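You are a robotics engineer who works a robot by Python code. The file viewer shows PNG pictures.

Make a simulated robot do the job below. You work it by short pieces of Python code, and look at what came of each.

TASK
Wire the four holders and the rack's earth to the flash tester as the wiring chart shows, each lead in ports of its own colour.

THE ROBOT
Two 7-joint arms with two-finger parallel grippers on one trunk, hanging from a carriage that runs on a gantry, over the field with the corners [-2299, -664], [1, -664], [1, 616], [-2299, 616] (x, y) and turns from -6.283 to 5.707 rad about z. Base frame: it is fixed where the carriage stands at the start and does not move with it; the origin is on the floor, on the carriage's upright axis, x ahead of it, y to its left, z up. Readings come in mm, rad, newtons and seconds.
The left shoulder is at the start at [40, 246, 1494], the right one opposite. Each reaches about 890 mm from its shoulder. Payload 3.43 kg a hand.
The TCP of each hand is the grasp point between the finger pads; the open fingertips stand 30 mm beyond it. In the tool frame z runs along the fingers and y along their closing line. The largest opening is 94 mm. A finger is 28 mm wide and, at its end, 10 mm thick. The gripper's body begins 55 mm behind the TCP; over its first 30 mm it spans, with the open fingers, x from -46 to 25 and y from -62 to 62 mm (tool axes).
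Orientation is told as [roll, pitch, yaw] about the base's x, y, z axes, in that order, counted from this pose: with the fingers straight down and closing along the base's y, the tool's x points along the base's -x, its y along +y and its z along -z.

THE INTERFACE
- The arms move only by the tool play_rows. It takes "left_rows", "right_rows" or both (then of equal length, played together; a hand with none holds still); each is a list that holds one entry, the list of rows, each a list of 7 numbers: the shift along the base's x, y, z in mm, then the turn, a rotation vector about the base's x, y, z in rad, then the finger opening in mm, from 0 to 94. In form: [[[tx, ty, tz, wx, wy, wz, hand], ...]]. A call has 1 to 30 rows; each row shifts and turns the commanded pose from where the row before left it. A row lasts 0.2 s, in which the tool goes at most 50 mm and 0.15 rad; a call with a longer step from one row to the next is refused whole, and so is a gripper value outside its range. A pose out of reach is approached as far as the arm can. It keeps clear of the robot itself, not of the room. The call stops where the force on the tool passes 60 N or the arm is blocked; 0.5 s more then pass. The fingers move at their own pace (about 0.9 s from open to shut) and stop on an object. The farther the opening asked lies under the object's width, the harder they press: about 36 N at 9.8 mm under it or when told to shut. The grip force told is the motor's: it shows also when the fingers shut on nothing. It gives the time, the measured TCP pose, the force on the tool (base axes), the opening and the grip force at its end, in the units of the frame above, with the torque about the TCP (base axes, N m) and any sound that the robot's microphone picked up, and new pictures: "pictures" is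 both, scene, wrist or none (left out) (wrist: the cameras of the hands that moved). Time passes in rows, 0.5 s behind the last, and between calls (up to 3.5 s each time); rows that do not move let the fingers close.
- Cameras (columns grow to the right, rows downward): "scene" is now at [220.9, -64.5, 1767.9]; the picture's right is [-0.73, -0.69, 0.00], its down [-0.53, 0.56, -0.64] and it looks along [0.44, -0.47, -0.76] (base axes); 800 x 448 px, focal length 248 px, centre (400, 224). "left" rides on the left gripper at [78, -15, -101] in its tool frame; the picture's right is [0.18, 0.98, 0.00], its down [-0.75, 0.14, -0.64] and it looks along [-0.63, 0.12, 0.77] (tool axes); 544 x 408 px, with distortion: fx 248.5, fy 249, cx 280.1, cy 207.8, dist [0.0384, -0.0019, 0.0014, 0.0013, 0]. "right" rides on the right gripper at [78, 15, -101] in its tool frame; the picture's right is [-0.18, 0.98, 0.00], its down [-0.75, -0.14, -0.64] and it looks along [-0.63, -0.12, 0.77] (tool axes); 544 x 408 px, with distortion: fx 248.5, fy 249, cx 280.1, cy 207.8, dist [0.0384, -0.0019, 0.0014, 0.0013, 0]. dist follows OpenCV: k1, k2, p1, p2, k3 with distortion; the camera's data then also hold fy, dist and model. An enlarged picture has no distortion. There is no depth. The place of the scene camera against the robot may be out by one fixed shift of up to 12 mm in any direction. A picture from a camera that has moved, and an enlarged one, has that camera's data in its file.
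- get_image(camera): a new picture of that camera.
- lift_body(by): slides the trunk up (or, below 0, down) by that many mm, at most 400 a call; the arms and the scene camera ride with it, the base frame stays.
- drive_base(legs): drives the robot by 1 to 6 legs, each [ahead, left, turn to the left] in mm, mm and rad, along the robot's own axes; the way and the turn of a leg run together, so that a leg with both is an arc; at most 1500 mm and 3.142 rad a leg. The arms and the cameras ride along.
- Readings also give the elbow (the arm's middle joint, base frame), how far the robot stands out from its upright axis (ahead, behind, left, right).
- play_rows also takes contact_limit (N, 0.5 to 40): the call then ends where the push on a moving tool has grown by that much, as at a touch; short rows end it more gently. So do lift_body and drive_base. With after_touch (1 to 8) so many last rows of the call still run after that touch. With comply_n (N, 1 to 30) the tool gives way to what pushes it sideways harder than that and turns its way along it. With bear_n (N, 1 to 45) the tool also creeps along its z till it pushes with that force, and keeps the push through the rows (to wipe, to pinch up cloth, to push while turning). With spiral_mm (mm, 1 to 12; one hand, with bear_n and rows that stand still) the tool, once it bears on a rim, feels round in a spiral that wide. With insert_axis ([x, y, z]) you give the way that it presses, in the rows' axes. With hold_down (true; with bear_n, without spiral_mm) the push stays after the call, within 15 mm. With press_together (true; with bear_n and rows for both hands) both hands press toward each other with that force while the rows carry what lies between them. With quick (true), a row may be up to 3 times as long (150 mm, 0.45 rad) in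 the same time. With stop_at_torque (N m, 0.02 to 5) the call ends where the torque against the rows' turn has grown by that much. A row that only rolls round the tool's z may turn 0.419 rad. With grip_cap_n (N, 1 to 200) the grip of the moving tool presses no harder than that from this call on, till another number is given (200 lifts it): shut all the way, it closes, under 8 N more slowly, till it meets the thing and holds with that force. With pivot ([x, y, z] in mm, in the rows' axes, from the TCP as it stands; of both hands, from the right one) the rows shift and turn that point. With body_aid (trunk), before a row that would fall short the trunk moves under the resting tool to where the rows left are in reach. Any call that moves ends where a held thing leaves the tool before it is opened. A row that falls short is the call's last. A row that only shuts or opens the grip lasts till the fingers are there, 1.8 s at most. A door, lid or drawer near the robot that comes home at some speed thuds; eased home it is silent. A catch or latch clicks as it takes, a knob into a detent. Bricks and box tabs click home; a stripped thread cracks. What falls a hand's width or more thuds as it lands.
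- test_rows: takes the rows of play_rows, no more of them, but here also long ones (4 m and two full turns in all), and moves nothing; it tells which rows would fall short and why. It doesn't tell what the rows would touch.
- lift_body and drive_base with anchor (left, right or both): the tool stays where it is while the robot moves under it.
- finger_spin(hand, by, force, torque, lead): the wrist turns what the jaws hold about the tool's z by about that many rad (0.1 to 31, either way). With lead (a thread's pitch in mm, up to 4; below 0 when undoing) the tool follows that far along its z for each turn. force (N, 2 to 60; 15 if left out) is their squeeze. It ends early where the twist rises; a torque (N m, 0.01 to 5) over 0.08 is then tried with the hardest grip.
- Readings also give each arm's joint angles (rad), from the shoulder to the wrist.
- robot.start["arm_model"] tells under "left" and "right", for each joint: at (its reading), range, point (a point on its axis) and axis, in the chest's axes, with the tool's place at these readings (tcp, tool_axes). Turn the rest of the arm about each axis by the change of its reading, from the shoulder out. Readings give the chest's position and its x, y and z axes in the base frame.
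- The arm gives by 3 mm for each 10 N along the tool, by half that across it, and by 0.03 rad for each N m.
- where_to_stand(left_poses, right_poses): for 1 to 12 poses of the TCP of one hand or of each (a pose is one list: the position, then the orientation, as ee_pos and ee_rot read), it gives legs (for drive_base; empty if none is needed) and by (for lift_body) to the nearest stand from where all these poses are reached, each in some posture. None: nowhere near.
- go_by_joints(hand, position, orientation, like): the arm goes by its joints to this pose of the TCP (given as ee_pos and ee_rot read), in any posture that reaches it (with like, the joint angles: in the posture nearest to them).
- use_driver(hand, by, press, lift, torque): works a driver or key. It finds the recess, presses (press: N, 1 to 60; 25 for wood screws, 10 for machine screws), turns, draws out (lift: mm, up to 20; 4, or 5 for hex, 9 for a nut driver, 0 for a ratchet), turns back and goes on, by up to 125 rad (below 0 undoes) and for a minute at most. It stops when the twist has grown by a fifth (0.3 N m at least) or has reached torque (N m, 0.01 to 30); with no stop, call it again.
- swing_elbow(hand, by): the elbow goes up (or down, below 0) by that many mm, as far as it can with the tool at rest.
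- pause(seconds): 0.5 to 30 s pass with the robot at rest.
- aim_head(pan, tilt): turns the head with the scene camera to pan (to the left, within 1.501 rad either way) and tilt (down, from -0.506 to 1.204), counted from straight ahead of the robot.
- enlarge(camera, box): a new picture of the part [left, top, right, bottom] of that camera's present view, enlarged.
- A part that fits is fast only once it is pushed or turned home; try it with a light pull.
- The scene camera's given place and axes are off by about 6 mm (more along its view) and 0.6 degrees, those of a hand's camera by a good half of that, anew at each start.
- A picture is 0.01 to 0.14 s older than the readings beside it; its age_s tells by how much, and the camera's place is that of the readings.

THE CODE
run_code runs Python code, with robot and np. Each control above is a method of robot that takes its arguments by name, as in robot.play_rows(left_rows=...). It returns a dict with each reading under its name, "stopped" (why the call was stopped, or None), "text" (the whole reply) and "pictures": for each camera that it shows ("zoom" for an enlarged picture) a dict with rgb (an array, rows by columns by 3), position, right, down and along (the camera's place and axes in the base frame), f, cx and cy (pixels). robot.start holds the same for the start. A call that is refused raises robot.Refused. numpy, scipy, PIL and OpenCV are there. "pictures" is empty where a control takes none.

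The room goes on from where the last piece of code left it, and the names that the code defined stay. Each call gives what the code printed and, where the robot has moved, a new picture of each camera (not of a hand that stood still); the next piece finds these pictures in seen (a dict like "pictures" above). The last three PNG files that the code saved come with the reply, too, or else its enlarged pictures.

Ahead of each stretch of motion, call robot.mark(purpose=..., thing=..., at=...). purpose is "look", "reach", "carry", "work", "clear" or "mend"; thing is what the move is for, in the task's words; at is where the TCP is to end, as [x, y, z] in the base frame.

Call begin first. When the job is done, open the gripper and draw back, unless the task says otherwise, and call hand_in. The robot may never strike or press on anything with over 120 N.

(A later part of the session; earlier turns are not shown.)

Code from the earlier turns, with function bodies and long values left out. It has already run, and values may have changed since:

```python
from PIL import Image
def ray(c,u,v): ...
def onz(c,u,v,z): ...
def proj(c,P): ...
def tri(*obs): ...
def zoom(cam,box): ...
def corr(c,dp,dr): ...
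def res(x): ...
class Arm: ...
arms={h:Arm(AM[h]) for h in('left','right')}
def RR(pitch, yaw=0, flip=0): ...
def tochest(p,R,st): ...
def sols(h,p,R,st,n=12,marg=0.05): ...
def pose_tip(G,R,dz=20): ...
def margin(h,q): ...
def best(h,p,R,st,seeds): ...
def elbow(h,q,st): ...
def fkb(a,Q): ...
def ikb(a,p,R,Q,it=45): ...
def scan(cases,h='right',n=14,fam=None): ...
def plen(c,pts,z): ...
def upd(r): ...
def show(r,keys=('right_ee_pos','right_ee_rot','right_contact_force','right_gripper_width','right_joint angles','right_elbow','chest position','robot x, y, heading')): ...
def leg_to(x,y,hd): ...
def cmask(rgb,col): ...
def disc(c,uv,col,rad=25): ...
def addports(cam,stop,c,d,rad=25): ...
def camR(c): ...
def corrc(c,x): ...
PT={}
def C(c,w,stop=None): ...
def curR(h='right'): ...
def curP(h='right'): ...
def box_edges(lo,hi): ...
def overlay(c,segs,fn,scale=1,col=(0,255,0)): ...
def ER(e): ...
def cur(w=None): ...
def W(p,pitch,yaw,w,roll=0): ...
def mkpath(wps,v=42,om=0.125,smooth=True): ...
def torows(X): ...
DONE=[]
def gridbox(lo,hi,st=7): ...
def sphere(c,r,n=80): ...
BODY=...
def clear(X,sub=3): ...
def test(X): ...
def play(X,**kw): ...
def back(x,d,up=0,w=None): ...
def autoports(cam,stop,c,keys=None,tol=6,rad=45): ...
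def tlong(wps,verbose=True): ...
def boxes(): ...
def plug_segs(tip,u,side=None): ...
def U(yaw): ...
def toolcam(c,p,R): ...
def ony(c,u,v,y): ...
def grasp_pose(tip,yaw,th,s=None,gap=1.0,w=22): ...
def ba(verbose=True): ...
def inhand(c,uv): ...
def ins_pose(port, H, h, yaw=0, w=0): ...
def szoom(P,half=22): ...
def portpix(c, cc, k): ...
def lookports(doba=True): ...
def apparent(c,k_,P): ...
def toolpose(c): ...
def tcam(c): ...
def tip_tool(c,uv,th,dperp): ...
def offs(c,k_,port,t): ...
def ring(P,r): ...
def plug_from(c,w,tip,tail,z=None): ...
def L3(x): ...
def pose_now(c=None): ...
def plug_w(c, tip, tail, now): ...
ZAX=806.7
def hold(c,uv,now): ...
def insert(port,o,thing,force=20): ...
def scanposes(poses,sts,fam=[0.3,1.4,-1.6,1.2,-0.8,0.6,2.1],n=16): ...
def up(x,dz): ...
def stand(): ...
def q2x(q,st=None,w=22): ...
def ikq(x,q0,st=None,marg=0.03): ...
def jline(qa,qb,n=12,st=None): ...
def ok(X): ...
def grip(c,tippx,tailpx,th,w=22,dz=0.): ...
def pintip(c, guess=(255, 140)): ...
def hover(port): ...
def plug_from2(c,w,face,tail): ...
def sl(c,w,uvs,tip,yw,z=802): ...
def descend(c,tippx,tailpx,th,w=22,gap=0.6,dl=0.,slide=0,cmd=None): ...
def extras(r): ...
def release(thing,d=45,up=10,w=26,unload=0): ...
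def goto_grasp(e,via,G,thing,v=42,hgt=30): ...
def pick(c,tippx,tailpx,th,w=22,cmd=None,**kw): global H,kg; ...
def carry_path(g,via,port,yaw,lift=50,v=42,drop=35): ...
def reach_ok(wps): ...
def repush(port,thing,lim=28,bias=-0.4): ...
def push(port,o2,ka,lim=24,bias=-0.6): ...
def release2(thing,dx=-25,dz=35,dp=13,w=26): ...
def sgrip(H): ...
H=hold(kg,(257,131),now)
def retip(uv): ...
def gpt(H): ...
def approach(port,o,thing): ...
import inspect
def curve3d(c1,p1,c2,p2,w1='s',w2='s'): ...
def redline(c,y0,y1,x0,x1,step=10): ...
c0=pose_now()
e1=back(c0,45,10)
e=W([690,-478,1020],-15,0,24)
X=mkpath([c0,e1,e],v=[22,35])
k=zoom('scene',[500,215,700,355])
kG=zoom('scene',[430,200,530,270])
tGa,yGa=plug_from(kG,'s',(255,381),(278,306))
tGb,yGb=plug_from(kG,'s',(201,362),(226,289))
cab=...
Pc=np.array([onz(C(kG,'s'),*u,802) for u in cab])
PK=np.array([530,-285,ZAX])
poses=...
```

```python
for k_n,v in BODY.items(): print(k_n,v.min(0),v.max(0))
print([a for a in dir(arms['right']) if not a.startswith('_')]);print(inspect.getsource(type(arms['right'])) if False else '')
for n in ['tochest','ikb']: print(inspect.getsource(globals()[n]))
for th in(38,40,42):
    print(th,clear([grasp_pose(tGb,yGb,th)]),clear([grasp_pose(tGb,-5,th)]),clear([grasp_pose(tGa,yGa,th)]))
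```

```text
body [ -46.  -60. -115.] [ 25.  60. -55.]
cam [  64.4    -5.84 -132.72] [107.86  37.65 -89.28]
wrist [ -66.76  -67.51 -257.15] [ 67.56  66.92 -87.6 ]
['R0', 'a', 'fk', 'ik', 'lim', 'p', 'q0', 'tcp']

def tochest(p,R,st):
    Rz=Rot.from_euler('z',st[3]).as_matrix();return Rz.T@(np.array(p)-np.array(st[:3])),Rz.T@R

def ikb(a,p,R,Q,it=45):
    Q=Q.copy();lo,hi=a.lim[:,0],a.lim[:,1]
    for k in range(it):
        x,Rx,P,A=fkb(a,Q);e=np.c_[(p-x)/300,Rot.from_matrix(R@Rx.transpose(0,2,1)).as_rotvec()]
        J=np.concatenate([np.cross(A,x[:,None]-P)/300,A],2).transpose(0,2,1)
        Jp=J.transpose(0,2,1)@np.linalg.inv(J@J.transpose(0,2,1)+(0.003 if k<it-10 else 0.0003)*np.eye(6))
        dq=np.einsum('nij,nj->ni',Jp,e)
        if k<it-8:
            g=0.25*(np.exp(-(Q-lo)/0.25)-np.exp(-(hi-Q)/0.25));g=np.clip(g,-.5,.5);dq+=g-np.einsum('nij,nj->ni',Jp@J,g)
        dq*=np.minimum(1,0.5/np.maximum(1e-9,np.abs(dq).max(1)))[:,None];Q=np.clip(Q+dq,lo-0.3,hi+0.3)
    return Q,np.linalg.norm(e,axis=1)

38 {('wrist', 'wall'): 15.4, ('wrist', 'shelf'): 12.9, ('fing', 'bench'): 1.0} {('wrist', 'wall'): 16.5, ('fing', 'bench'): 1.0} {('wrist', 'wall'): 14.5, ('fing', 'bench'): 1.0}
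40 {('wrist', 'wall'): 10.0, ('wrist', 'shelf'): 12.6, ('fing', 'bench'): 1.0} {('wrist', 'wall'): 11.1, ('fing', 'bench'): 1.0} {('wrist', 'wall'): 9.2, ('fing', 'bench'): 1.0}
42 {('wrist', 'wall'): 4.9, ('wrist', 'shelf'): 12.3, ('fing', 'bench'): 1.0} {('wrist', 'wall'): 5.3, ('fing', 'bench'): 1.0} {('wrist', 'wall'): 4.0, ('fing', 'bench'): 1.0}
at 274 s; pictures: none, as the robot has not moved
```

```python
def Hnom(th):
    s=28*np.cos(np.radians(th))+3.7;G=grasp_pose(np.array([0,0,ZAX]),0,th,gap=0.6);return dict(t=ER(G[3:6]).T@(np.array([0,0,ZAX])-G[:3]),th=th)
H40=Hnom(40);H45=Hnom(45);print(H40,H45)
poses={'Ga':grasp_pose(tGa,yGa,40),'Gb':grasp_pose(tGb,yGb,40),'Gaup':up(grasp_pose(tGa,yGa,40),35),'Gbup':up(grasp_pose(tGb,yGb,40),35),'Gb-15':grasp_pose(tGb+[0,-10,0],-15,40),'park':grasp_pose(PK,15,40)}
scanposes(poses,[(-120,1314,80),(-80,1314,80),(-80,1314,83),(-120,1314,84),(-150,1314,84)],fam=[0.4,1.3,-1.5,0.7,-1.,1.2,2.5])
poses={'gR':ins_pose('gR',H40,-13.7,0),'park':grasp_pose(PK,15,44),'park0':grasp_pose(PK,0,44),'gR-10':ins_pose('gR',H40,-13.7,-10),'gR-20':ins_pose('gR',H40,-13.7,-20),'gT':ins_pose('gT',H45,-13.7,0)}
scanposes(poses,[(-470,1314,72),(-520,1314,72),(-470,1314,66),(-560,1314,72),(-620,1314,72)],fam=[0.8,1.7,-2.,1.6,0,0,2.2])
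for y in (0,-10,-20): print(y,clear([ins_pose('gR',H40,-13.7,y)]),clear([ins_pose('gT',H45,-13.7,y)]))
```

```text
{'t': array([19.75,  0.  , 50.22]), 'th': 40} {'t': array([16.69,  0.  , 51.92]), 'th': 45}
(-120, 1314, 80) Ga:0.22[0.9, 1.1, -2.3, 0.6, -0.9, 1.4, 2.4] Gb:0.19[1.0, 1.1, -2.4, 0.5, -0.9, 1.4, 2.5] Gaup:0.12 Gbup:0.09 Gb-15:0.38 park:0.60
(-80, 1314, 80) Ga:0.28[0.9, 1.2, -2.3, 0.6, -0.9, 1.4, 2.4] Gb:0.25[0.9, 1.2, -2.3, 0.6, -0.9, 1.4, 2.4] Gaup:0.18 Gbup:0.14 Gb-15:0.41 park:0.54
(-80, 1314, 83) Ga:0.41[0.8, 1.3, -2.2, 0.6, -0.9, 1.4, 2.4] Gb:0.35[0.8, 1.2, -2.2, 0.6, -0.9, 1.4, 2.4] Gaup:0.29 Gbup:0.23 Gb-15:0.42 park:0.39
(-120, 1314, 84) Ga:0.36[0.8, 1.2, -2.2, 0.6, -0.9, 1.4, 2.4] Gb:0.31[0.9, 1.2, -2.3, 0.6, -0.9, 1.4, 2.5] Gaup:0.24 Gbup:0.19 Gb-15:0.39 park:0.44
(-150, 1314, 84) Ga:0.31[0.9, 1.2, -2.3, 0.6, -0.9, 1.4, 2.5] Gb:0.26[0.9, 1.1, -2.3, 0.5, -0.8, 1.5, 2.6] Gaup:0.19 Gbup:0.15 Gb-15:0.36 park:0.48
(-470, 1314, 72) gR:-0.10[-0.6, 1.5, -1.5, 2.0, 1.6, -1.0, 1.9] park:0.21[1.3, 0.8, -2.4, 0.8, -1.2, 1.2, 2.4] park0:0.31 gR-10:0.04 gR-20:0.38 gT:0.48
(-520, 1314, 72) gR:-0.09[-0.5, 1.5, -1.5, 2.1, 1.6, -1.1, 1.7] park:0.05[1.3, 0.7, -2.5, 0.6, -1.0, 1.4, 2.6] park0:0.33 gR-10:0.03 gR-20:0.20 gT:0.53
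(-470, 1314, 66) gR:0.00[-0.3, 1.5, -1.7, 2.0, 1.5, -1.0, 1.8] park:0.05[1.3, 0.6, -2.5, 0.7, -1.1, 1.3, 2.5] park0:0.31 gR-10:0.14 gR-20:0.37 gT:0.57
(-560, 1314, 72) gR:-0.09[-0.5, 1.5, -1.4, 2.1, 1.6, -1.1, 1.6] park:-0.04[1.2, 0.6, -2.6, 0.5, -0.8, 1.5, 2.8] park0:0.26 gR-10:-0.03 gR-20:0.03 gT:0.53
(-620, 1314, 72) gR:-0.13[-0.4, 1.4, -1.3, 2.1, 1.6, -1.2, 1.4] park:-9.00[1.2, 0.6, -2.6, 0.5, 0.2, 1.5, 3.3] park0:-0.14 gR-10:0.30 gR-20:0.19 gT:0.53
0 {('fing', 'rack'): 3.7} {('fing', 'tester'): 3.7}
-10 {('fing', 'rack'): 3.7} {('fing', 'tester'): 3.7}
-20 {('fing', 'rack'): 3.7} {('fing', 'tester'): 3.7}
at 274 s; pictures: none, as the robot has not moved
```

```python
H42=Hnom(42)
poses={'gR':ins_pose('gR',H42,-13.7,0),'gR-15':ins_pose('gR',H42,-13.7,-15),'park':grasp_pose(PK,10,45),'park-10':grasp_pose(PK,-10,45),'gT':ins_pose('gT',H45,-13.7,0)}
scanposes(poses,[(cy,z,hd) for hd in (58,65,72) for cy in(-400,-470) for z in (1314,1380)],fam=[0.6,1.7,-2.2,2.1,1.0,-.9,1.8])
```

```text
(-400, 1314, 58) gR:0.25[-0.0, 1.6, -1.9, 2.0, 1.2, -0.8, 1.9] gR-15:0.44[-0.1, 1.7, -1.7, 2.1, 0.9, -1.1, 2.3] park:0.08 park-10:0.29 gT:0.64
(-400, 1380, 58) gR:0.35[-0.2, 1.5, -1.7, 1.8, 1.1, -0.9, 2.0] gR-15:0.64[-0.1, 1.5, -1.7, 1.9, 0.8, -1.1, 2.3] park:0.09 park-10:0.32 gT:0.58
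(-470, 1314, 58) gR:0.32[0.1, 1.6, -1.9, 2.1, 1.2, -1.0, 1.8] gR-15:0.36[0.3, 1.7, -1.9, 2.1, 0.8, -1.2, 2.2] park:0.05 park-10:0.28 gT:0.67
(-470, 1380, 58) gR:0.40[-0.1, 1.4, -1.7, 1.9, 1.1, -1.0, 1.9] gR-15:0.57[-0.1, 1.5, -1.5, 1.9, 0.7, -1.2, 2.3] park:-9.00 park-10:0.16 gT:0.64
(-400, 1314, 65) gR:0.07[-0.5, 1.5, -1.7, 1.9, 1.4, -0.9, 2.0] gR-15:0.41[-0.1, 1.6, -1.9, 2.0, 1.1, -1.1, 2.3] park:0.27 park-10:0.30 gT:0.53
(-400, 1380, 65) gR:0.23[-0.4, 1.4, -1.7, 1.7, 1.2, -0.9, 2.1] gR-15:0.52[-0.2, 1.5, -1.7, 1.8, 0.9, -1.1, 2.5] park:0.16 park-10:0.37 gT:0.40
(-470, 1314, 65) gR:0.13[-0.1, 1.6, -1.9, 2.1, 1.3, -1.0, 1.9] gR-15:0.38[0.1, 1.6, -1.9, 2.1, 0.9, -1.2, 2.3] park:0.09 park-10:0.28 gT:0.58
(-470, 1380, 65) gR:0.29[-0.4, 1.4, -1.4, 1.9, 1.2, -1.0, 2.0] gR-15:0.56[-0.1, 1.5, -1.6, 1.9, 0.7, -1.2, 2.4] park:0.03 park-10:0.25 gT:0.49
(-400, 1314, 72) gR:-0.05[-0.7, 1.4, -1.6, 1.8, 1.5, -0.9, 2.1] gR-15:0.29[-0.4, 1.6, -1.8, 2.0, 1.2, -1.1, 2.5] park:0.29 park-10:0.31 gT:0.34
(-400, 1380, 72) gR:0.14[-0.5, 1.3, -1.6, 1.7, 1.3, -1.0, 2.2] gR-15:0.38[-0.4, 1.4, -1.7, 1.8, 0.9, -1.1, 2.6] park:0.36 park-10:0.38 gT:0.15
(-470, 1314, 72) gR:-0.03[-0.5, 1.5, -1.7, 2.0, 1.5, -1.0, 1.9] gR-15:0.41[-0.1, 1.6, -1.9, 2.1, 1.1, -1.2, 2.4] park:0.27 park-10:0.27 gT:0.48
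(-470, 1380, 72) gR:0.17[-0.4, 1.4, -1.7, 1.8, 1.3, -1.0, 2.1] gR-15:0.49[-0.7, 1.4, -1.2, 1.9, 0.8, -1.2, 2.5] park:0.19 park-10:0.33 gT:0.35
at 274 s; pictures: none, as the robot has not moved
```

```python
G=grasp_pose(tGa,yGa,40)
robot.mark(purpose='reach',thing='green earth lead',at=L3(G))
r=upd(robot.drive_base(legs=[leg_to(-2,-105,83)]));show(r)
s=r['pictures']['scene'];u=proj(C(s,'s'),tGa);print(u)
kG=zoom('scene',[u[0]-35,u[1]-65,u[0]+95,u[1]+15]);Image.fromarray(kG['rgb']).save('v1.png')
e=pose_now();e[6]=22;print(e.round(2))
via=[W([700,-110,940],28,3,22)]
print(reach_ok([e]+via+[up(G,30),G]),clear(mkpath([e]+via+[up(G,30),G])))
```

```text
stopped: None {'ee_pos': [716.2, -185.4, 1017.8], 'ee_rot': [0.001, -0.242, 0.186], 'contact_force': [0.1, -0.2, -0.8], 'gripper_width': 23.7, 'joint angles': [0.747, 2.416, -1.752, 1.922, -0.496, 0.129, 2.461], 'elbow': [473.4, -294.3, 1479.7], 'chest position': [-1.5, -106.4, 1313.0], 'robot x, y, heading': [-4.1, -104.9, 1.441]}
[538.47 290.44]
[ 716.11 -185.55 1018.26    0.     -0.24    0.19   22.  ]
(True, 'every row is in reach') {('wrist', 'wall'): 9.2, ('fing', 'bench'): 1.0}
at 276 s; pictures: scene, right, left, v1.png
```

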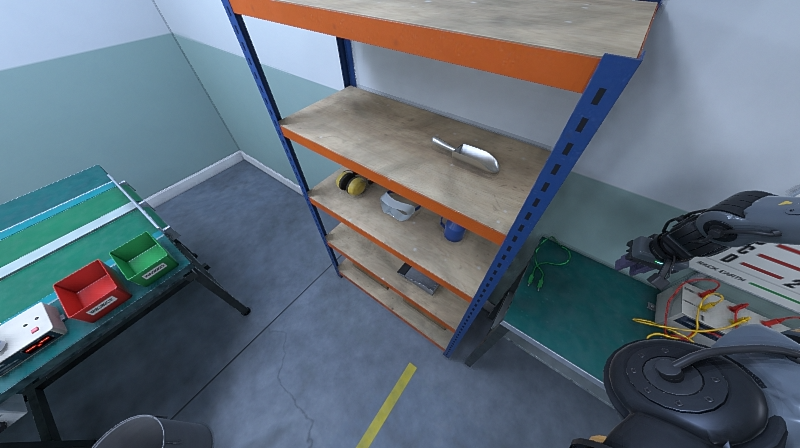

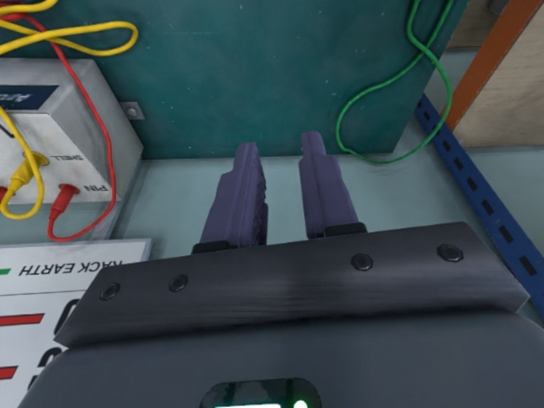

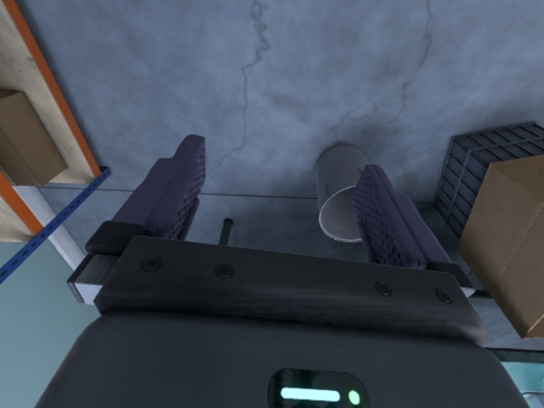

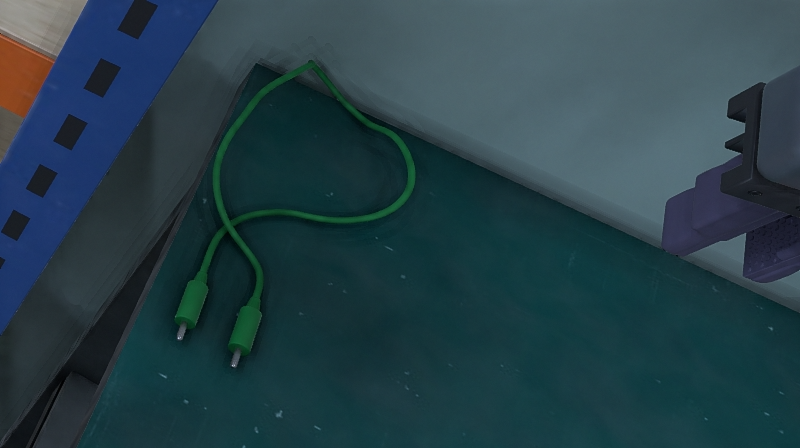

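```python
SB=[500,225,660,345]
X,k1,k5=goto_grasp(e,via,G,'green earth lead')
```

```text
rows 12 {('wrist', 'wall'): 9.2}
every row is in reach
stopped: None {'ee_pos': [698.8, -47.7, 863.1], 'ee_rot': [0.001, 0.702, 0.053], 'contact_force': [-0.5, -0.1, -0.2], 'gripper_width': 21.7, 'joint angles': [0.909, 1.194, -2.342, 0.501, -1.173, 1.491, 2.14], 'elbow': [564.9, -35.2, 1202.7], 'chest position': [-2.7, -105.8, 1310.8], 'robot x, y, heading': [-4.1, -104.6, 1.441]}
  off [2.3 1.7 0.2] [ 0.  0. -0.]
at 280 s; pictures: scene, right, v1.png, v2.png
```

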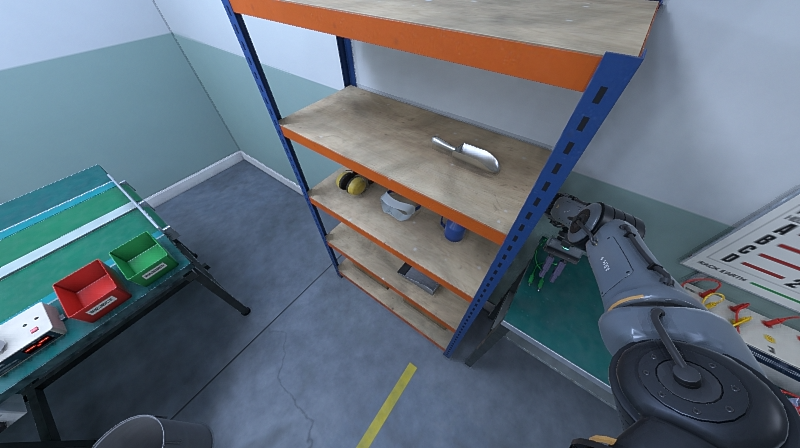

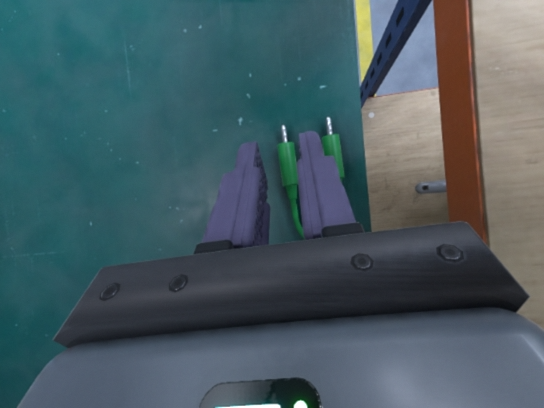

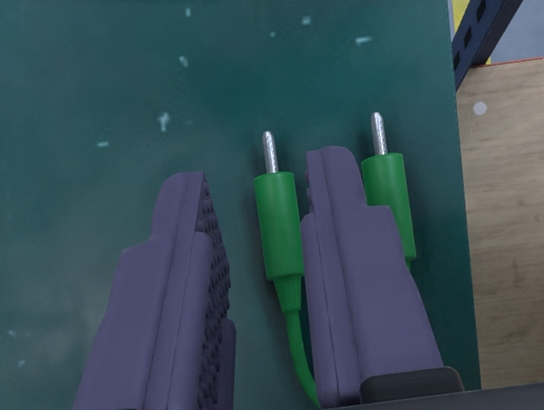

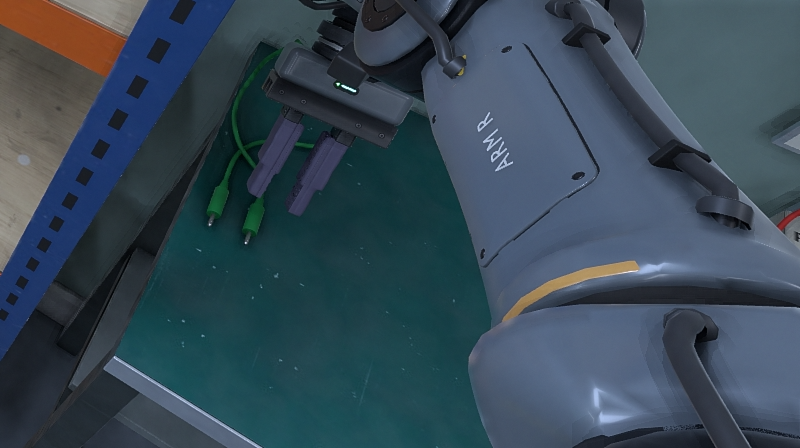

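```python
G,k=descend(k1,(267,131),(292,310),40,w=21,cmd=X[-1],dl=-0.5);Image.fromarray(k['rgb']).save('v1.png')
k=zoom('right',[240,90,320,170]);Image.fromarray(k['rgb']).save('v2.png');print(pintip(k))
now=pose_now(k);t=tip_tool(k,pintip(k),np.degrees(now[4]),now[2]-ZAX);tip=now[:3]+ER(now[3:6])@t
d=grasp_pose(tip,np.degrees(now[5]),40,gap=0.6)-now;print(tip.round(1),d.round(2))
```

```text
tip [648.9 -50.2 806.7] len 53.1 yaw 2.8
every row is in reach {('wrist', 'wall'): 9.3, ('fing', 'bench'): 0.6}
stopped: None {'ee_pos': [695.7, -48.3, 833.0], 'ee_rot': [0.002, 0.7, 0.054], 'contact_force': [-0.2, -0.4, -0.1], 'gripper_width': 21.7, 'joint angles': [0.759, 1.138, -2.225, 0.421, -1.035, 1.503, 2.26], 'elbow': [553.6, -35.3, 1178.0], 'chest position': [-2.6, -105.8, 1310.8], 'robot x, y, heading': [-4.1, -104.6, 1.441]}
  off [-0.6  0.   0.5] [0.   0.   0.01]
(250.0814814814815, 117.0)
[648.1 -50.9 806.7] [-0.02 -0.03 -0.26 -0.   -0.    0.    0.3 ]
at 281 s; pictures: scene, right, v1.png, v2.png
```

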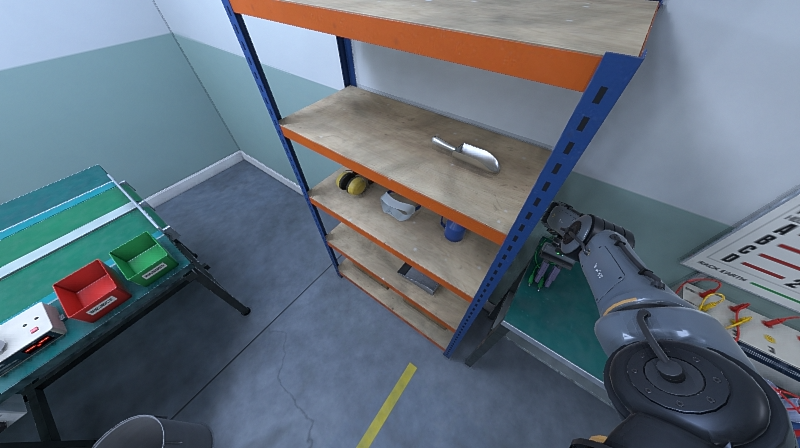

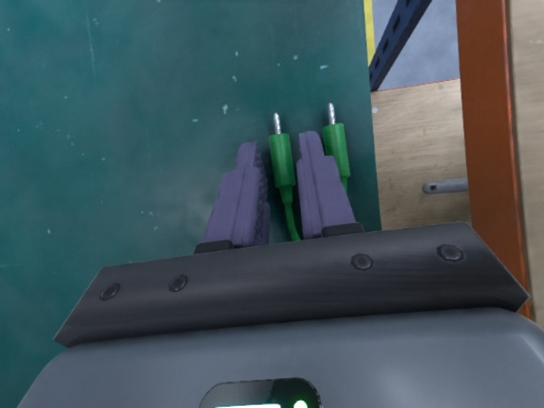

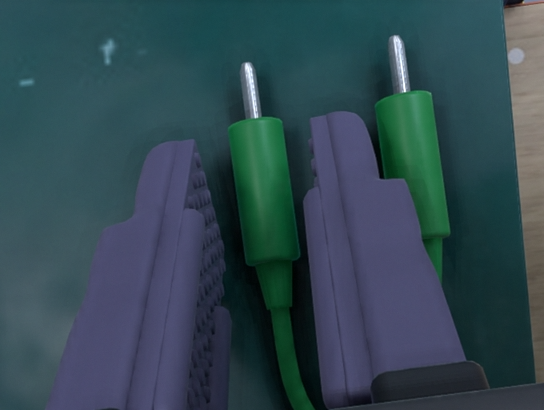

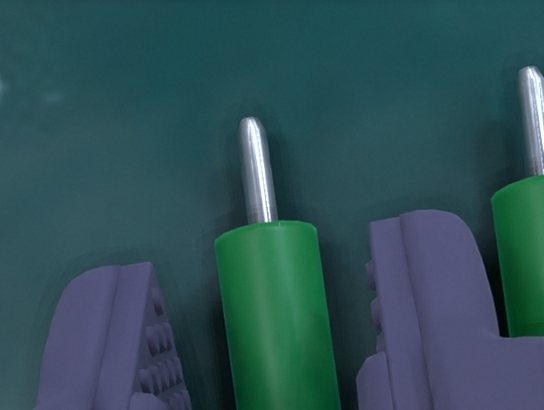

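```python
r=play([[0,0,0,0,0,0,0]]);kg=zoom('right',[240,90,320,170]);now=pose_now(kg);H=hold(kg,pintip(kg),now);g=now.copy();g[6]=0
Gp=W(PK+[0,0,0.6]-RR(H['th'],12)@H['t'],H['th'],12,0);print(Gp.round(1))
m1=W([655,-150,950],38,8,0)
X=mkpath([g,up(g,45),m1],v=[22,30]);test(X);print(reach_ok([g,up(g,45),m1,up(Gp,50),Gp]))
if ok(X):
    robot.mark(purpose='carry',thing='green earth lead, first plug along the bench toward the rack',at=L3(Gp));r=play(X)
    kG=zoom('scene',[500,225,660,345]);Image.fromarray(kG['rgb']).save('v1.png')
```

```text
stopped: None {'ee_pos': [695.6, -48.3, 832.9], 'ee_rot': [0.002, 0.7, 0.054], 'contact_force': [0.3, -1.1, 0.0], 'gripper_width': 10.5, 'joint angles': [0.757, 1.138, -2.225, 0.421, -1.035, 1.503, 2.26], 'elbow': [553.6, -35.3, 1178.0], 'chest position': [-2.7, -105.8, 1310.8], 'robot x, y, heading': [-4.2, -104.6, 1.441]}
t [19.7  0.1 50.5] s 25.3 th 40.1
[ 576.6 -275.2  833.2    0.     0.7    0.2    0. ]
test: every row is in reach
rows 9 clear {('wrist', 'wall'): 10.0, ('fing', 'bench'): 0.8}
(True, 'every row is in reach')
stopped: None {'ee_pos': [653.1, -150.1, 951.5], 'ee_rot': [-0.001, 0.664, 0.138], 'contact_force': [0.2, 0.4, 0.6], 'gripper_width': 10.5, 'joint angles': [0.97, 1.805, -1.854, 1.206, -1.407, 0.827, 2.042], 'elbow': [574.5, -184.4, 1332.2], 'chest position': [-1.8, -106.7, 1312.1], 'robot x, y, heading': [-4.1, -104.6, 1.441]}
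  off [-1.9 -0.1  1.5] [-0.  0. -0.]
at 284 s; pictures: scene, right, v1.png
```

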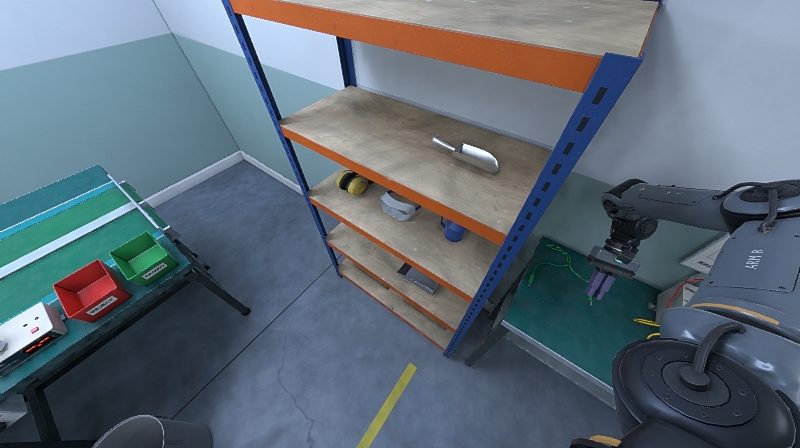

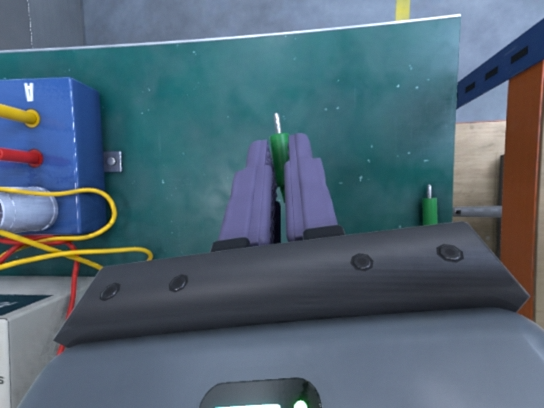

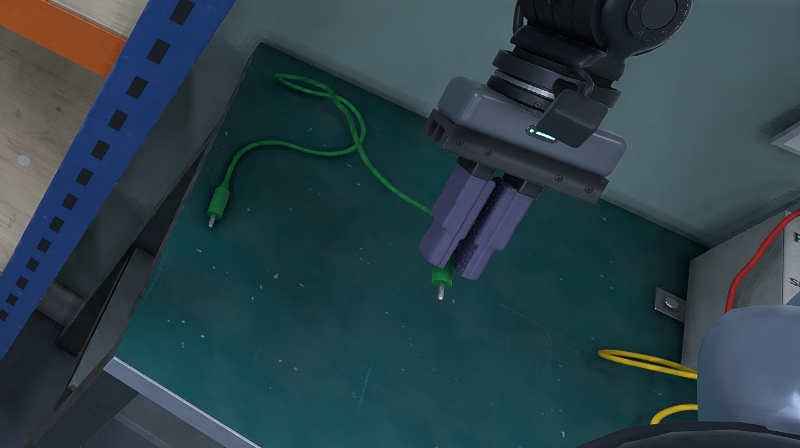

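```python
kw=zoom('right',[0,120,240,300]);Image.fromarray(kw['rgb']).save('v0.png')
wf=seen['right']
sc=C(kG,'s')
import cv2
def wray(uv):
    K=np.array([[248.5,0,280.1],[0,249,207.8],[0,0,1]]);p=cv2.undistortPoints(np.array([[uv]],float),K,np.array([0.0384,-0.0019,0.0014,0.0013,0]))[0,0]
    d=p[0]*np.array(wf['right'])+p[1]*np.array(wf['down'])+np.array(wf['along']);return np.array(wf['position']),d/np.linalg.norm(d)
def x2(r1,r2):
    (o,d),(o2,d2)=r1,r2;s_,*_=np.linalg.lstsq(np.c_[d,-d2],o2-o,rcond=None);a=o+d*s_[0];b=o2+d2*s_[1];return ((a+b)/2).round(0),round(np.linalg.norm(a-b),1)
print(x2(wray((152,254)),ray(sc,600,355)),x2(wray((115,215)),ray(sc,652,425)))
```

```text
(array([ 714., -312.,  816.]), np.float64(0.6)) (array([ 670., -346.,  826.]), np.float64(2.1))
at 285 s; pictures: v0.png
```

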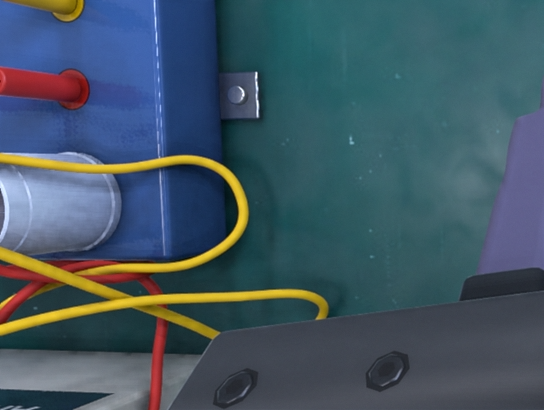

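```python
PK=np.array([528,-292,ZAX]);Gp=W(PK+[0,0,0.8]-RR(H['th'],12)@H['t'],H['th'],12,0)
X=mkpath([X[-1],W([595,-250,925],40,11,0),up(Gp,25),Gp],v=[32,28,10]);test(X);assert ok(X)
robot.mark(purpose='carry',thing='green earth lead, first plug along the bench toward the rack',at=L3(Gp));r=play(X)
k=zoom('right',[200,70,370,240]);Image.fromarray(k['rgb']).save('v1.png')
kG=zoom('scene',[500,225,660,345]);Image.fromarray(kG['rgb']).save('v2.png')
```

```text
test: every row is in reach
rows 11 clear {('fing', 'bench'): 1.6}
stopped: None {'ee_pos': [574.7, -279.6, 834.5], 'ee_rot': [0.003, 0.695, 0.208], 'contact_force': [0.1, 0.1, 0.0], 'gripper_width': 10.5, 'joint angles': [0.904, 1.674, -2.581, 1.353, -0.291, 0.897, 2.515], 'elbow': [577.7, -171.9, 1308.6], 'chest position': [-2.5, -106.8, 1318.8], 'robot x, y, heading': [-4.2, -104.6, 1.441]}
  off [0.1 2.6 1.1] [ 0.   -0.01 -0.  ]
at 287 s; pictures: scene, right, v1.png, v2.png
```

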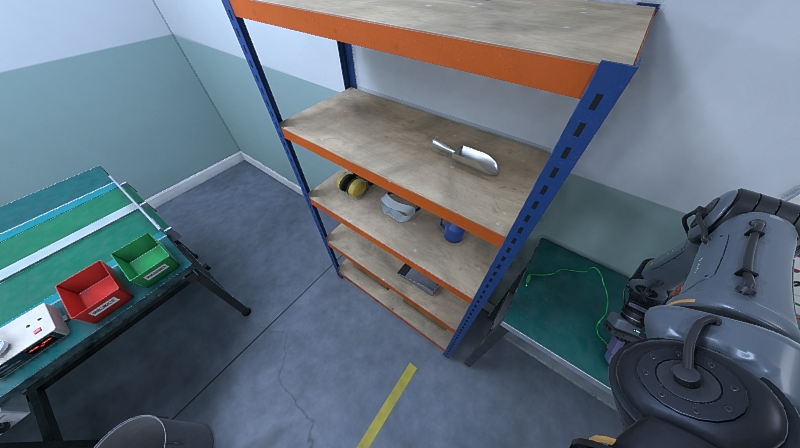

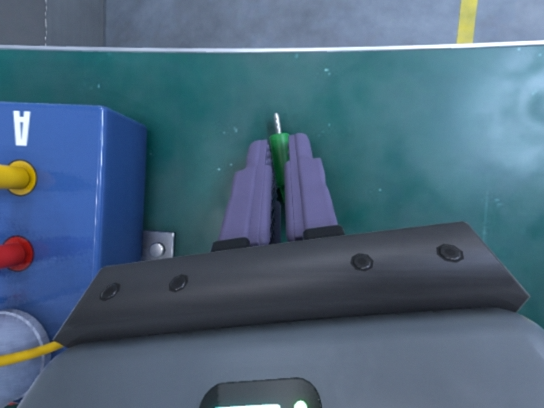

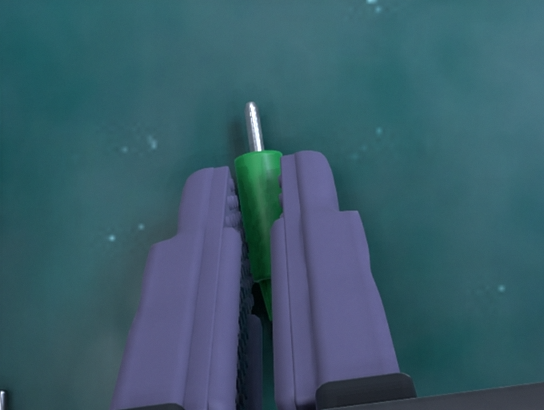

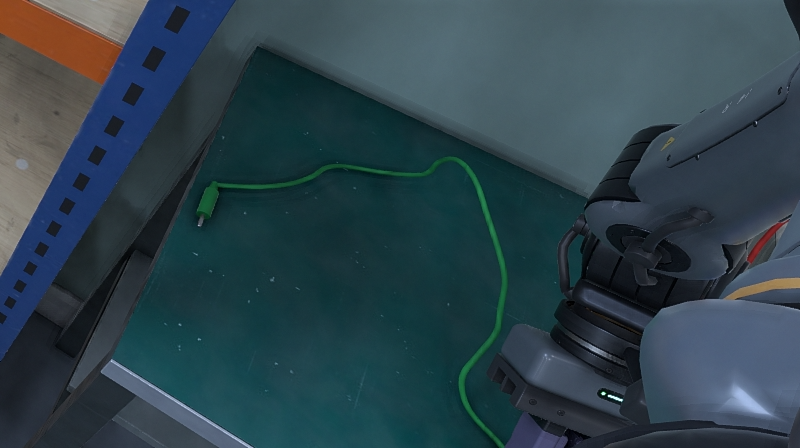

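```python
kz=zoom('scene',[520,255,568,295]);Image.fromarray(kz['rgb']).save('v0.png')
tGb,yGb=plug_from(kG,'s',(199,226),(215,183))
for yw in (yGb,-5,-10): print(yw,clear([grasp_pose(tGb,yw,40)]))
```

```text
tip [647.2 -12.9 806.7] len 52.7 yaw 2.6
2.6465746601317117 {('body', 'shelf'): 14.5, ('wrist', 'wall'): 11.0, ('wrist', 'shelf'): 6.1, ('fing', 'bench'): 1.0}
-5 {('wrist', 'wall'): 12.1, ('fing', 'bench'): 1.0}
-10 {('wrist', 'wall'): 13.6, ('fing', 'bench'): 1.0}
at 287 s; pictures: v0.png
```

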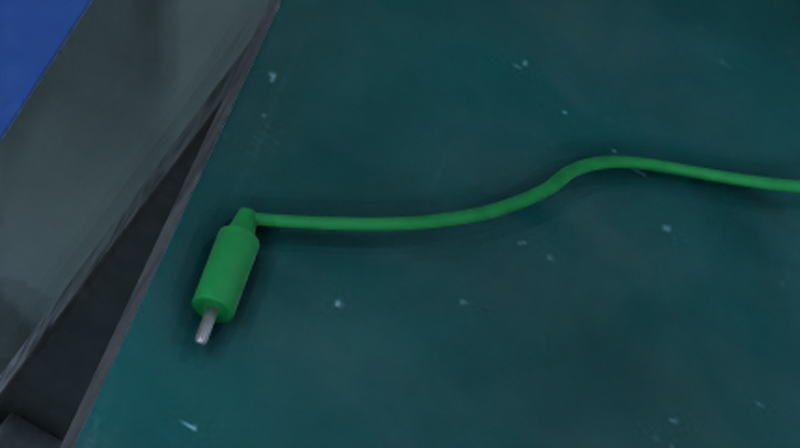

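```python
tGb,yGb=plug_from(kz,'s',(201,343),(246,209))
def skew(tip,yw,yw2): return tip+29*(U(yw)-U(yw2))
G=grasp_pose(skew(tGb,yGb,-4),-4,40,w=23);print(G.round(1))
c0=pose_now();c0[6]=23;c0[2]-=1;a=up(c0,40);a[0]+=8
via=[a,W([660,-140,895],40,2,23)]
X=mkpath([c0]+via+[up(G,30)],v=[22,42,32]);test(X);print(reach_ok([c0]+via+[up(G,30),G]));assert ok(X)
robot.mark(purpose='clear',thing='green earth lead, first plug',at=L3(a));r=play([[0,0,-1,0,0,0,23]])
robot.mark(purpose='reach',thing='green earth lead, second plug',at=L3(G));r=play(X)
k1=zoom('right',[200,70,370,240]);Image.fromarray(k1['rgb']).save('v1.png');k5=zoom('scene',[500,180,700,400]);Image.fromarray(k5['rgb']).save('v2.png')
```

```text
tip [647.  -13.3 806.7] len 54.0 yaw 4.0
[694.2 -12.5 832.9   0.    0.7  -0.1  23. ]
test: every row is in reach
rows 12 clear {('fing', 'bench'): 0.6, ('wrist', 'wall'): 12.0}
(True, 'every row is in reach')
stopped: None {'ee_pos': [573.8, -279.8, 832.3], 'ee_rot': [0.003, 0.695, 0.208], 'contact_force': [0.6, 0.3, 0.1], 'gripper_width': 23.3, 'joint angles': [0.894, 1.669, -2.58, 1.351, -0.274, 0.899, 2.525], 'elbow': [575.8, -170.3, 1310.5], 'chest position': [-2.4, -106.8, 1318.8], 'robot x, y, heading': [-4.2, -104.6, 1.441]}
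stopped: None {'ee_pos': [695.5, -14.5, 862.8], 'ee_rot': [-0.009, 0.702, -0.068], 'contact_force': [-0.8, 1.0, -1.5], 'gripper_width': 23.3, 'joint angles': [0.911, 1.203, -2.22, 0.525, -1.114, 1.436, 2.347], 'elbow': [561.6, -34.3, 1218.6], 'chest position': [-2.4, -106.9, 1318.8], 'robot x, y, heading': [-4.1, -104.6, 1.441]}
  off [ 1.3 -2.  -0.1] [-0.01  0.    0.  ]
at 291 s; pictures: scene, right, v1.png, v2.png
```

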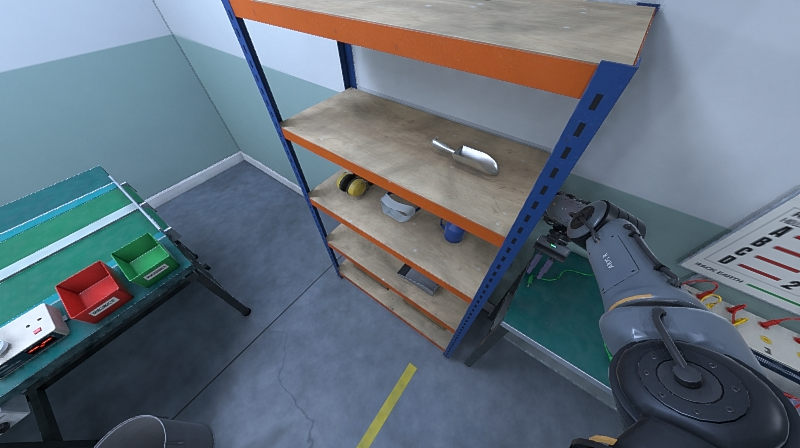

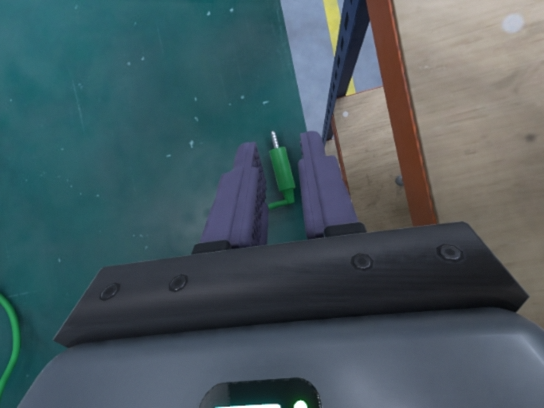

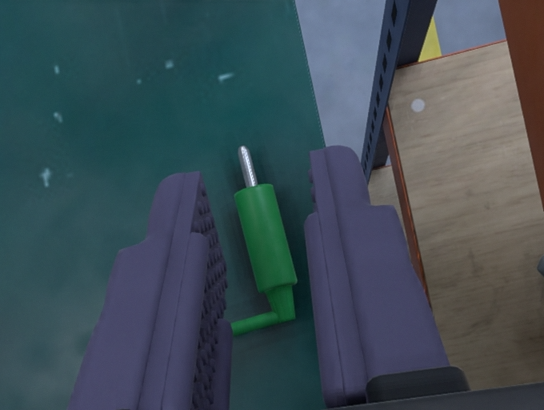

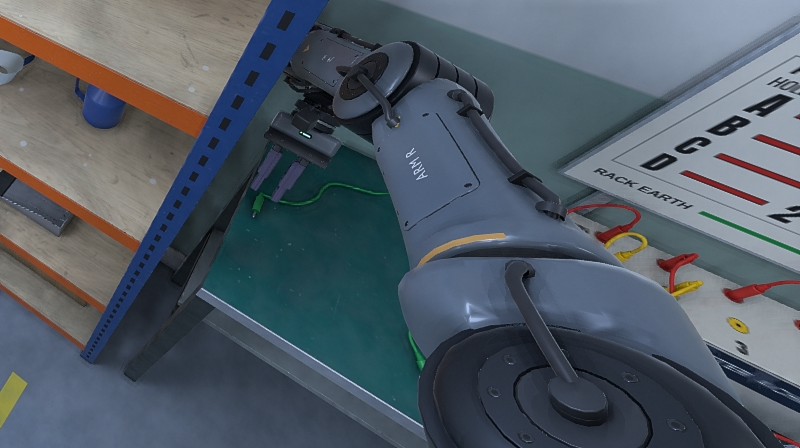

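```python
now=pose_now(k1);tip,yw=plug_w(k1,(242,147),(287,319),now)
G=grasp_pose(tip+33*(U(yw)-U(-3)),-3,40,gap=0.6,w=23);now[:6]=(now[:6]+X[-1][:6])/2;now[6]=23
X=mkpath([now,up(G,13),G],v=[14,9]);test(X);assert ok(X)
r=play(X);k=zoom('right',[230,90,340,240]);Image.fromarray(k['rgb']).save('v1.png');now=pose_now(k);print((G-now).round(2))
```

```text
tip [648.4 -18.7 806.7] len 52.6 yaw 2.9
test: every row is in reach
rows 5 clear {('wrist', 'wall'): 10.2, ('fing', 'bench'): 0.6}
stopped: None {'ee_pos': [694.8, -16.6, 832.2], 'ee_rot': [-0.001, 0.698, -0.051], 'contact_force': [-0.6, 0.0, 0.0], 'gripper_width': 23.3, 'joint angles': [0.759, 1.134, -2.14, 0.426, -0.949, 1.478, 2.463], 'elbow': [552.1, -34.9, 1189.8], 'chest position': [-2.4, -106.8, 1318.8], 'robot x, y, heading': [-4.1, -104.6, 1.441]}
  off [-0.9  1.2 -0.3] [-0. -0.  0.]
[ 0.98 -0.24  0.48  0.   -0.   -0.   -0.3 ]
at 292 s; pictures: scene, right, v1.png
```

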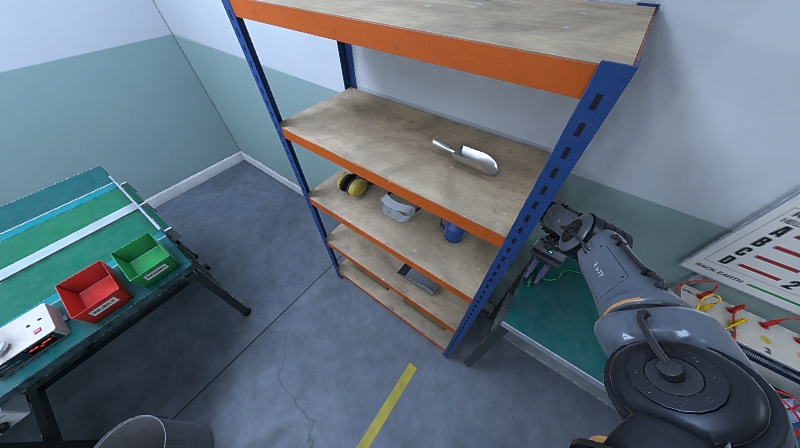

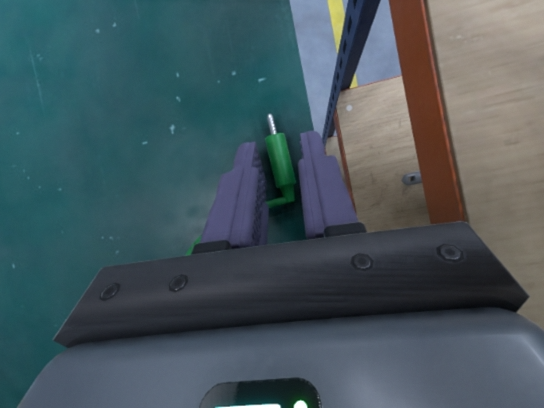

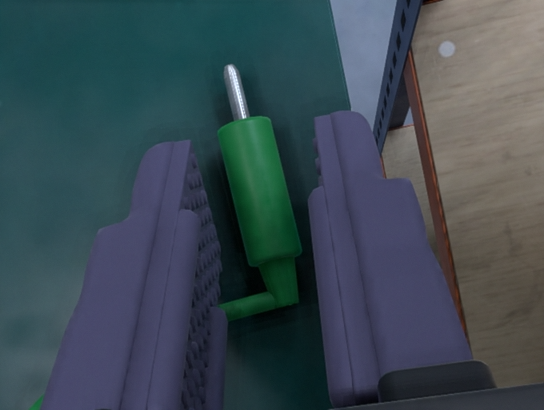

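```python
r=play([[0.6,0,0,0,0,0,0]]);kg=zoom('right',[240,90,320,170]);now=pose_now(kg);H=hold(kg,pintip(kg),now);g=now.copy();g[6]=0;Image.fromarray(kg['rgb']).save('v1.png')
for c1 in [W([570,-120,1070],-10,8,0),W([570,-120,1070],0,8,0),W([590,-130,1040],-10,8,0),W([590,-130,1040],-25,8,0)]:
    wp=[g,up(g,40)+[-8,-10,0,0,0,0,0],W([640,-80,950],25,2,0),c1];print(c1.round(2),reach_ok(wp),clear(mkpath(wp)))
```

```text
stopped: None {'ee_pos': [694.8, -16.7, 832.9], 'ee_rot': [-0.001, 0.698, -0.051], 'contact_force': [0.6, -0.4, -0.1], 'gripper_width': 10.6, 'joint angles': [0.756, 1.134, -2.14, 0.422, -0.944, 1.48, 2.464], 'elbow': [553.0, -35.5, 1186.7], 'chest position': [-2.5, -106.8, 1318.8], 'robot x, y, heading': [-4.2, -104.6, 1.441]}
t [20.7  0.8 51.6] s 26.7 th 39.9
[ 570.   -120.   1070.      0.     -0.17    0.14    0.  ] (False, 'right hand would fall short: row 3 (row 3: joint 2 at its end (1 is at the shoulder); short by 6.0 mm and 0.017 rad; another posture of the arm reaches the last pose; with body_aid the robot looks for a place from which the rows are in reach)') {('wrist', 'wall'): 10.9, ('fing', 'bench'): 1.0}
[ 570.   -120.   1070.      0.      0.      0.14    0.  ] (True, 'every row is in reach') {('wrist', 'wall'): 10.9, ('fing', 'bench'): 1.0}
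[ 590.   -130.   1040.      0.     -0.17    0.14    0.  ] (True, 'every row is in reach') {('wrist', 'wall'): 10.9, ('fing', 'bench'): 1.0}
[ 590.   -130.   1040.      0.     -0.44    0.14    0.  ] (True, 'every row is in reach') {('wrist', 'wall'): 10.9, ('fing', 'bench'): 1.0}
at 293 s; pictures: scene, right, v1.png
```

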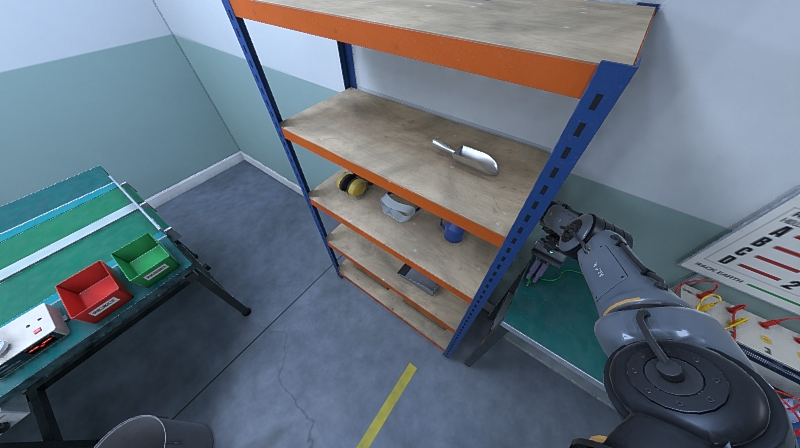

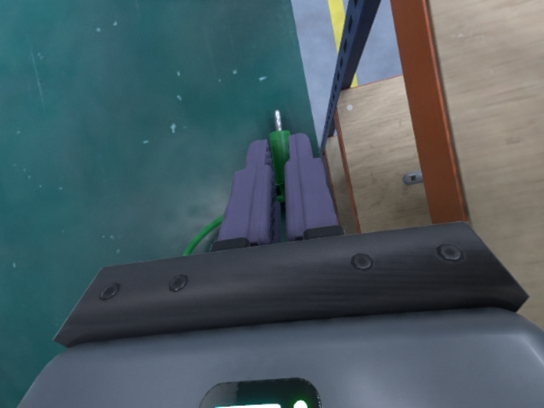

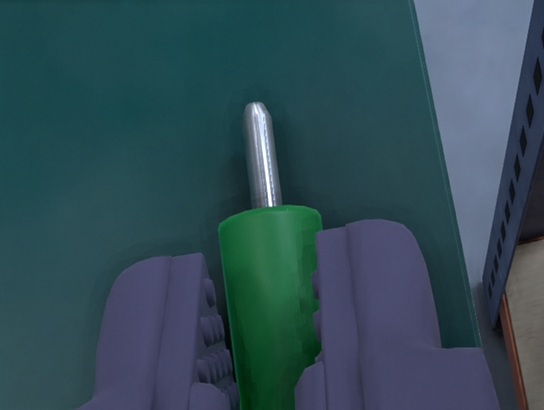

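```python
c1=W([585,-130,1040],-20,8,0);wp=[g,up(g,40)+[-8,-10,0,0,0,0,0],W([640,-80,950],25,2,0),c1]
X=mkpath(wp,v=[22,42,42]);test(X);assert ok(X)
E=ins_pose('gR',H,-13.7,-12);robot.mark(purpose='carry',thing="green lead to the rack's earth port",at=L3(E));r=play(X)
k5=zoom('scene',[500,225,740,400]);Image.fromarray(k5['rgb']).save('v1.png')
```

```text
test: every row is in reach
rows 13 clear {('wrist', 'wall'): 10.9, ('fing', 'bench'): 1.0}
stopped: None {'ee_pos': [585.0, -129.8, 1038.3], 'ee_rot': [0.004, -0.347, 0.142], 'contact_force': [0.2, 1.0, -0.6], 'gripper_width': 10.5, 'joint angles': [0.595, 2.56, -1.686, 2.45, -0.386, -0.272, 2.716], 'elbow': [437.1, -274.8, 1537.4], 'chest position': [-2.1, -107.6, 1318.8], 'robot x, y, heading': [-4.2, -104.6, 1.441]}
  off [ 0.   0.2 -1.7] [0. 0. 0.]
at 297 s; pictures: scene, right, v1.png
```

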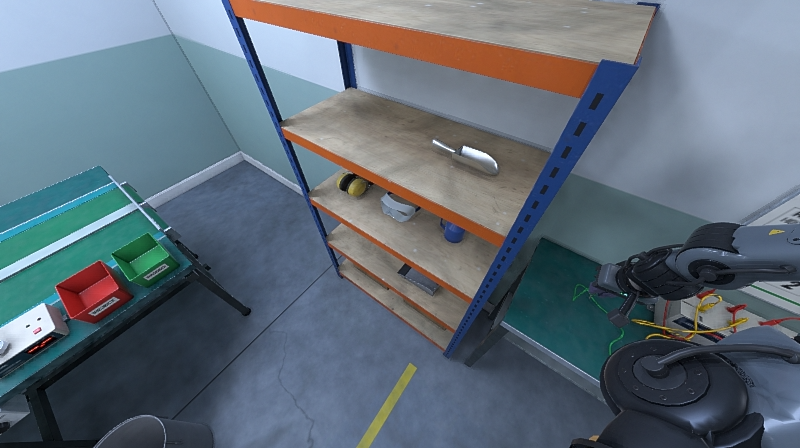

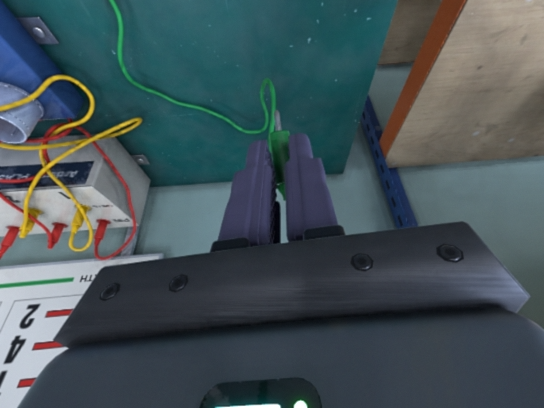

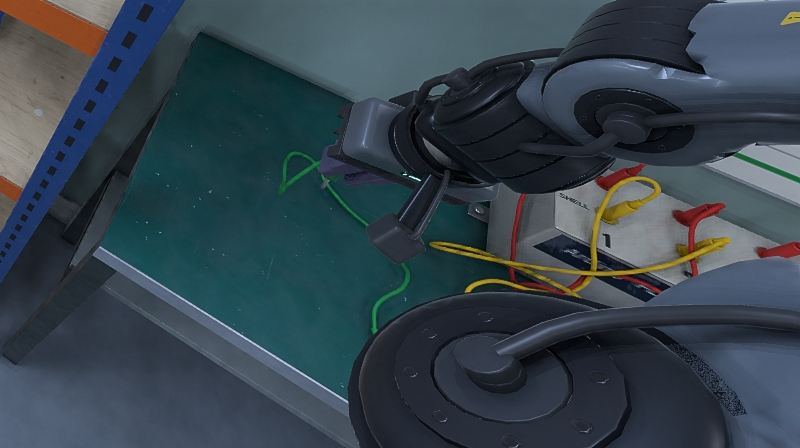

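```python
r=upd(robot.drive_base(legs=[leg_to(-2,-410,63)]));show(r)
s=r['pictures']['scene'];u=proj(C(s,'s'),PT['gR']);v=proj(C(s,'s'),PK);print(u,v)
k5=zoom('scene',[v[0]-40,v[1]-90,u[0]+50,u[1]+20]);Image.fromarray(k5['rgb']).save('v1.png')
e=pose_now();e[6]=0
for yw in(0,-8,-15):
    I=ins_pose('gR',H,7,yw);E=ins_pose('gR',H,-18,yw);print(yw,reach_ok([e,up(I,35),I,E]),clear([E]))
```

```text
stopped: None {'ee_pos': [533.8, -620.7, 1038.5], 'ee_rot': [0.002, -0.346, -0.194], 'contact_force': [-0.1, 0.0, 0.4], 'gripper_width': 10.5, 'joint angles': [0.597, 2.562, -1.688, 2.45, -0.387, -0.271, 2.714], 'elbow': [346.8, -709.4, 1535.8], 'chest position': [-10.9, -404.8, 1319.1], 'robot x, y, heading': [-8.1, -402.8, 1.103]}
[580.08 305.57] [451.84 293.92]
0 (True, 'every row is in reach') {('fing', 'rack'): 1.0}
-8 (True, 'every row is in reach') {('fing', 'rack'): 1.0}
-15 (True, 'every row is in reach') {('fing', 'rack'): 1.0}
at 300 s; pictures: scene, right, left, v1.png
```

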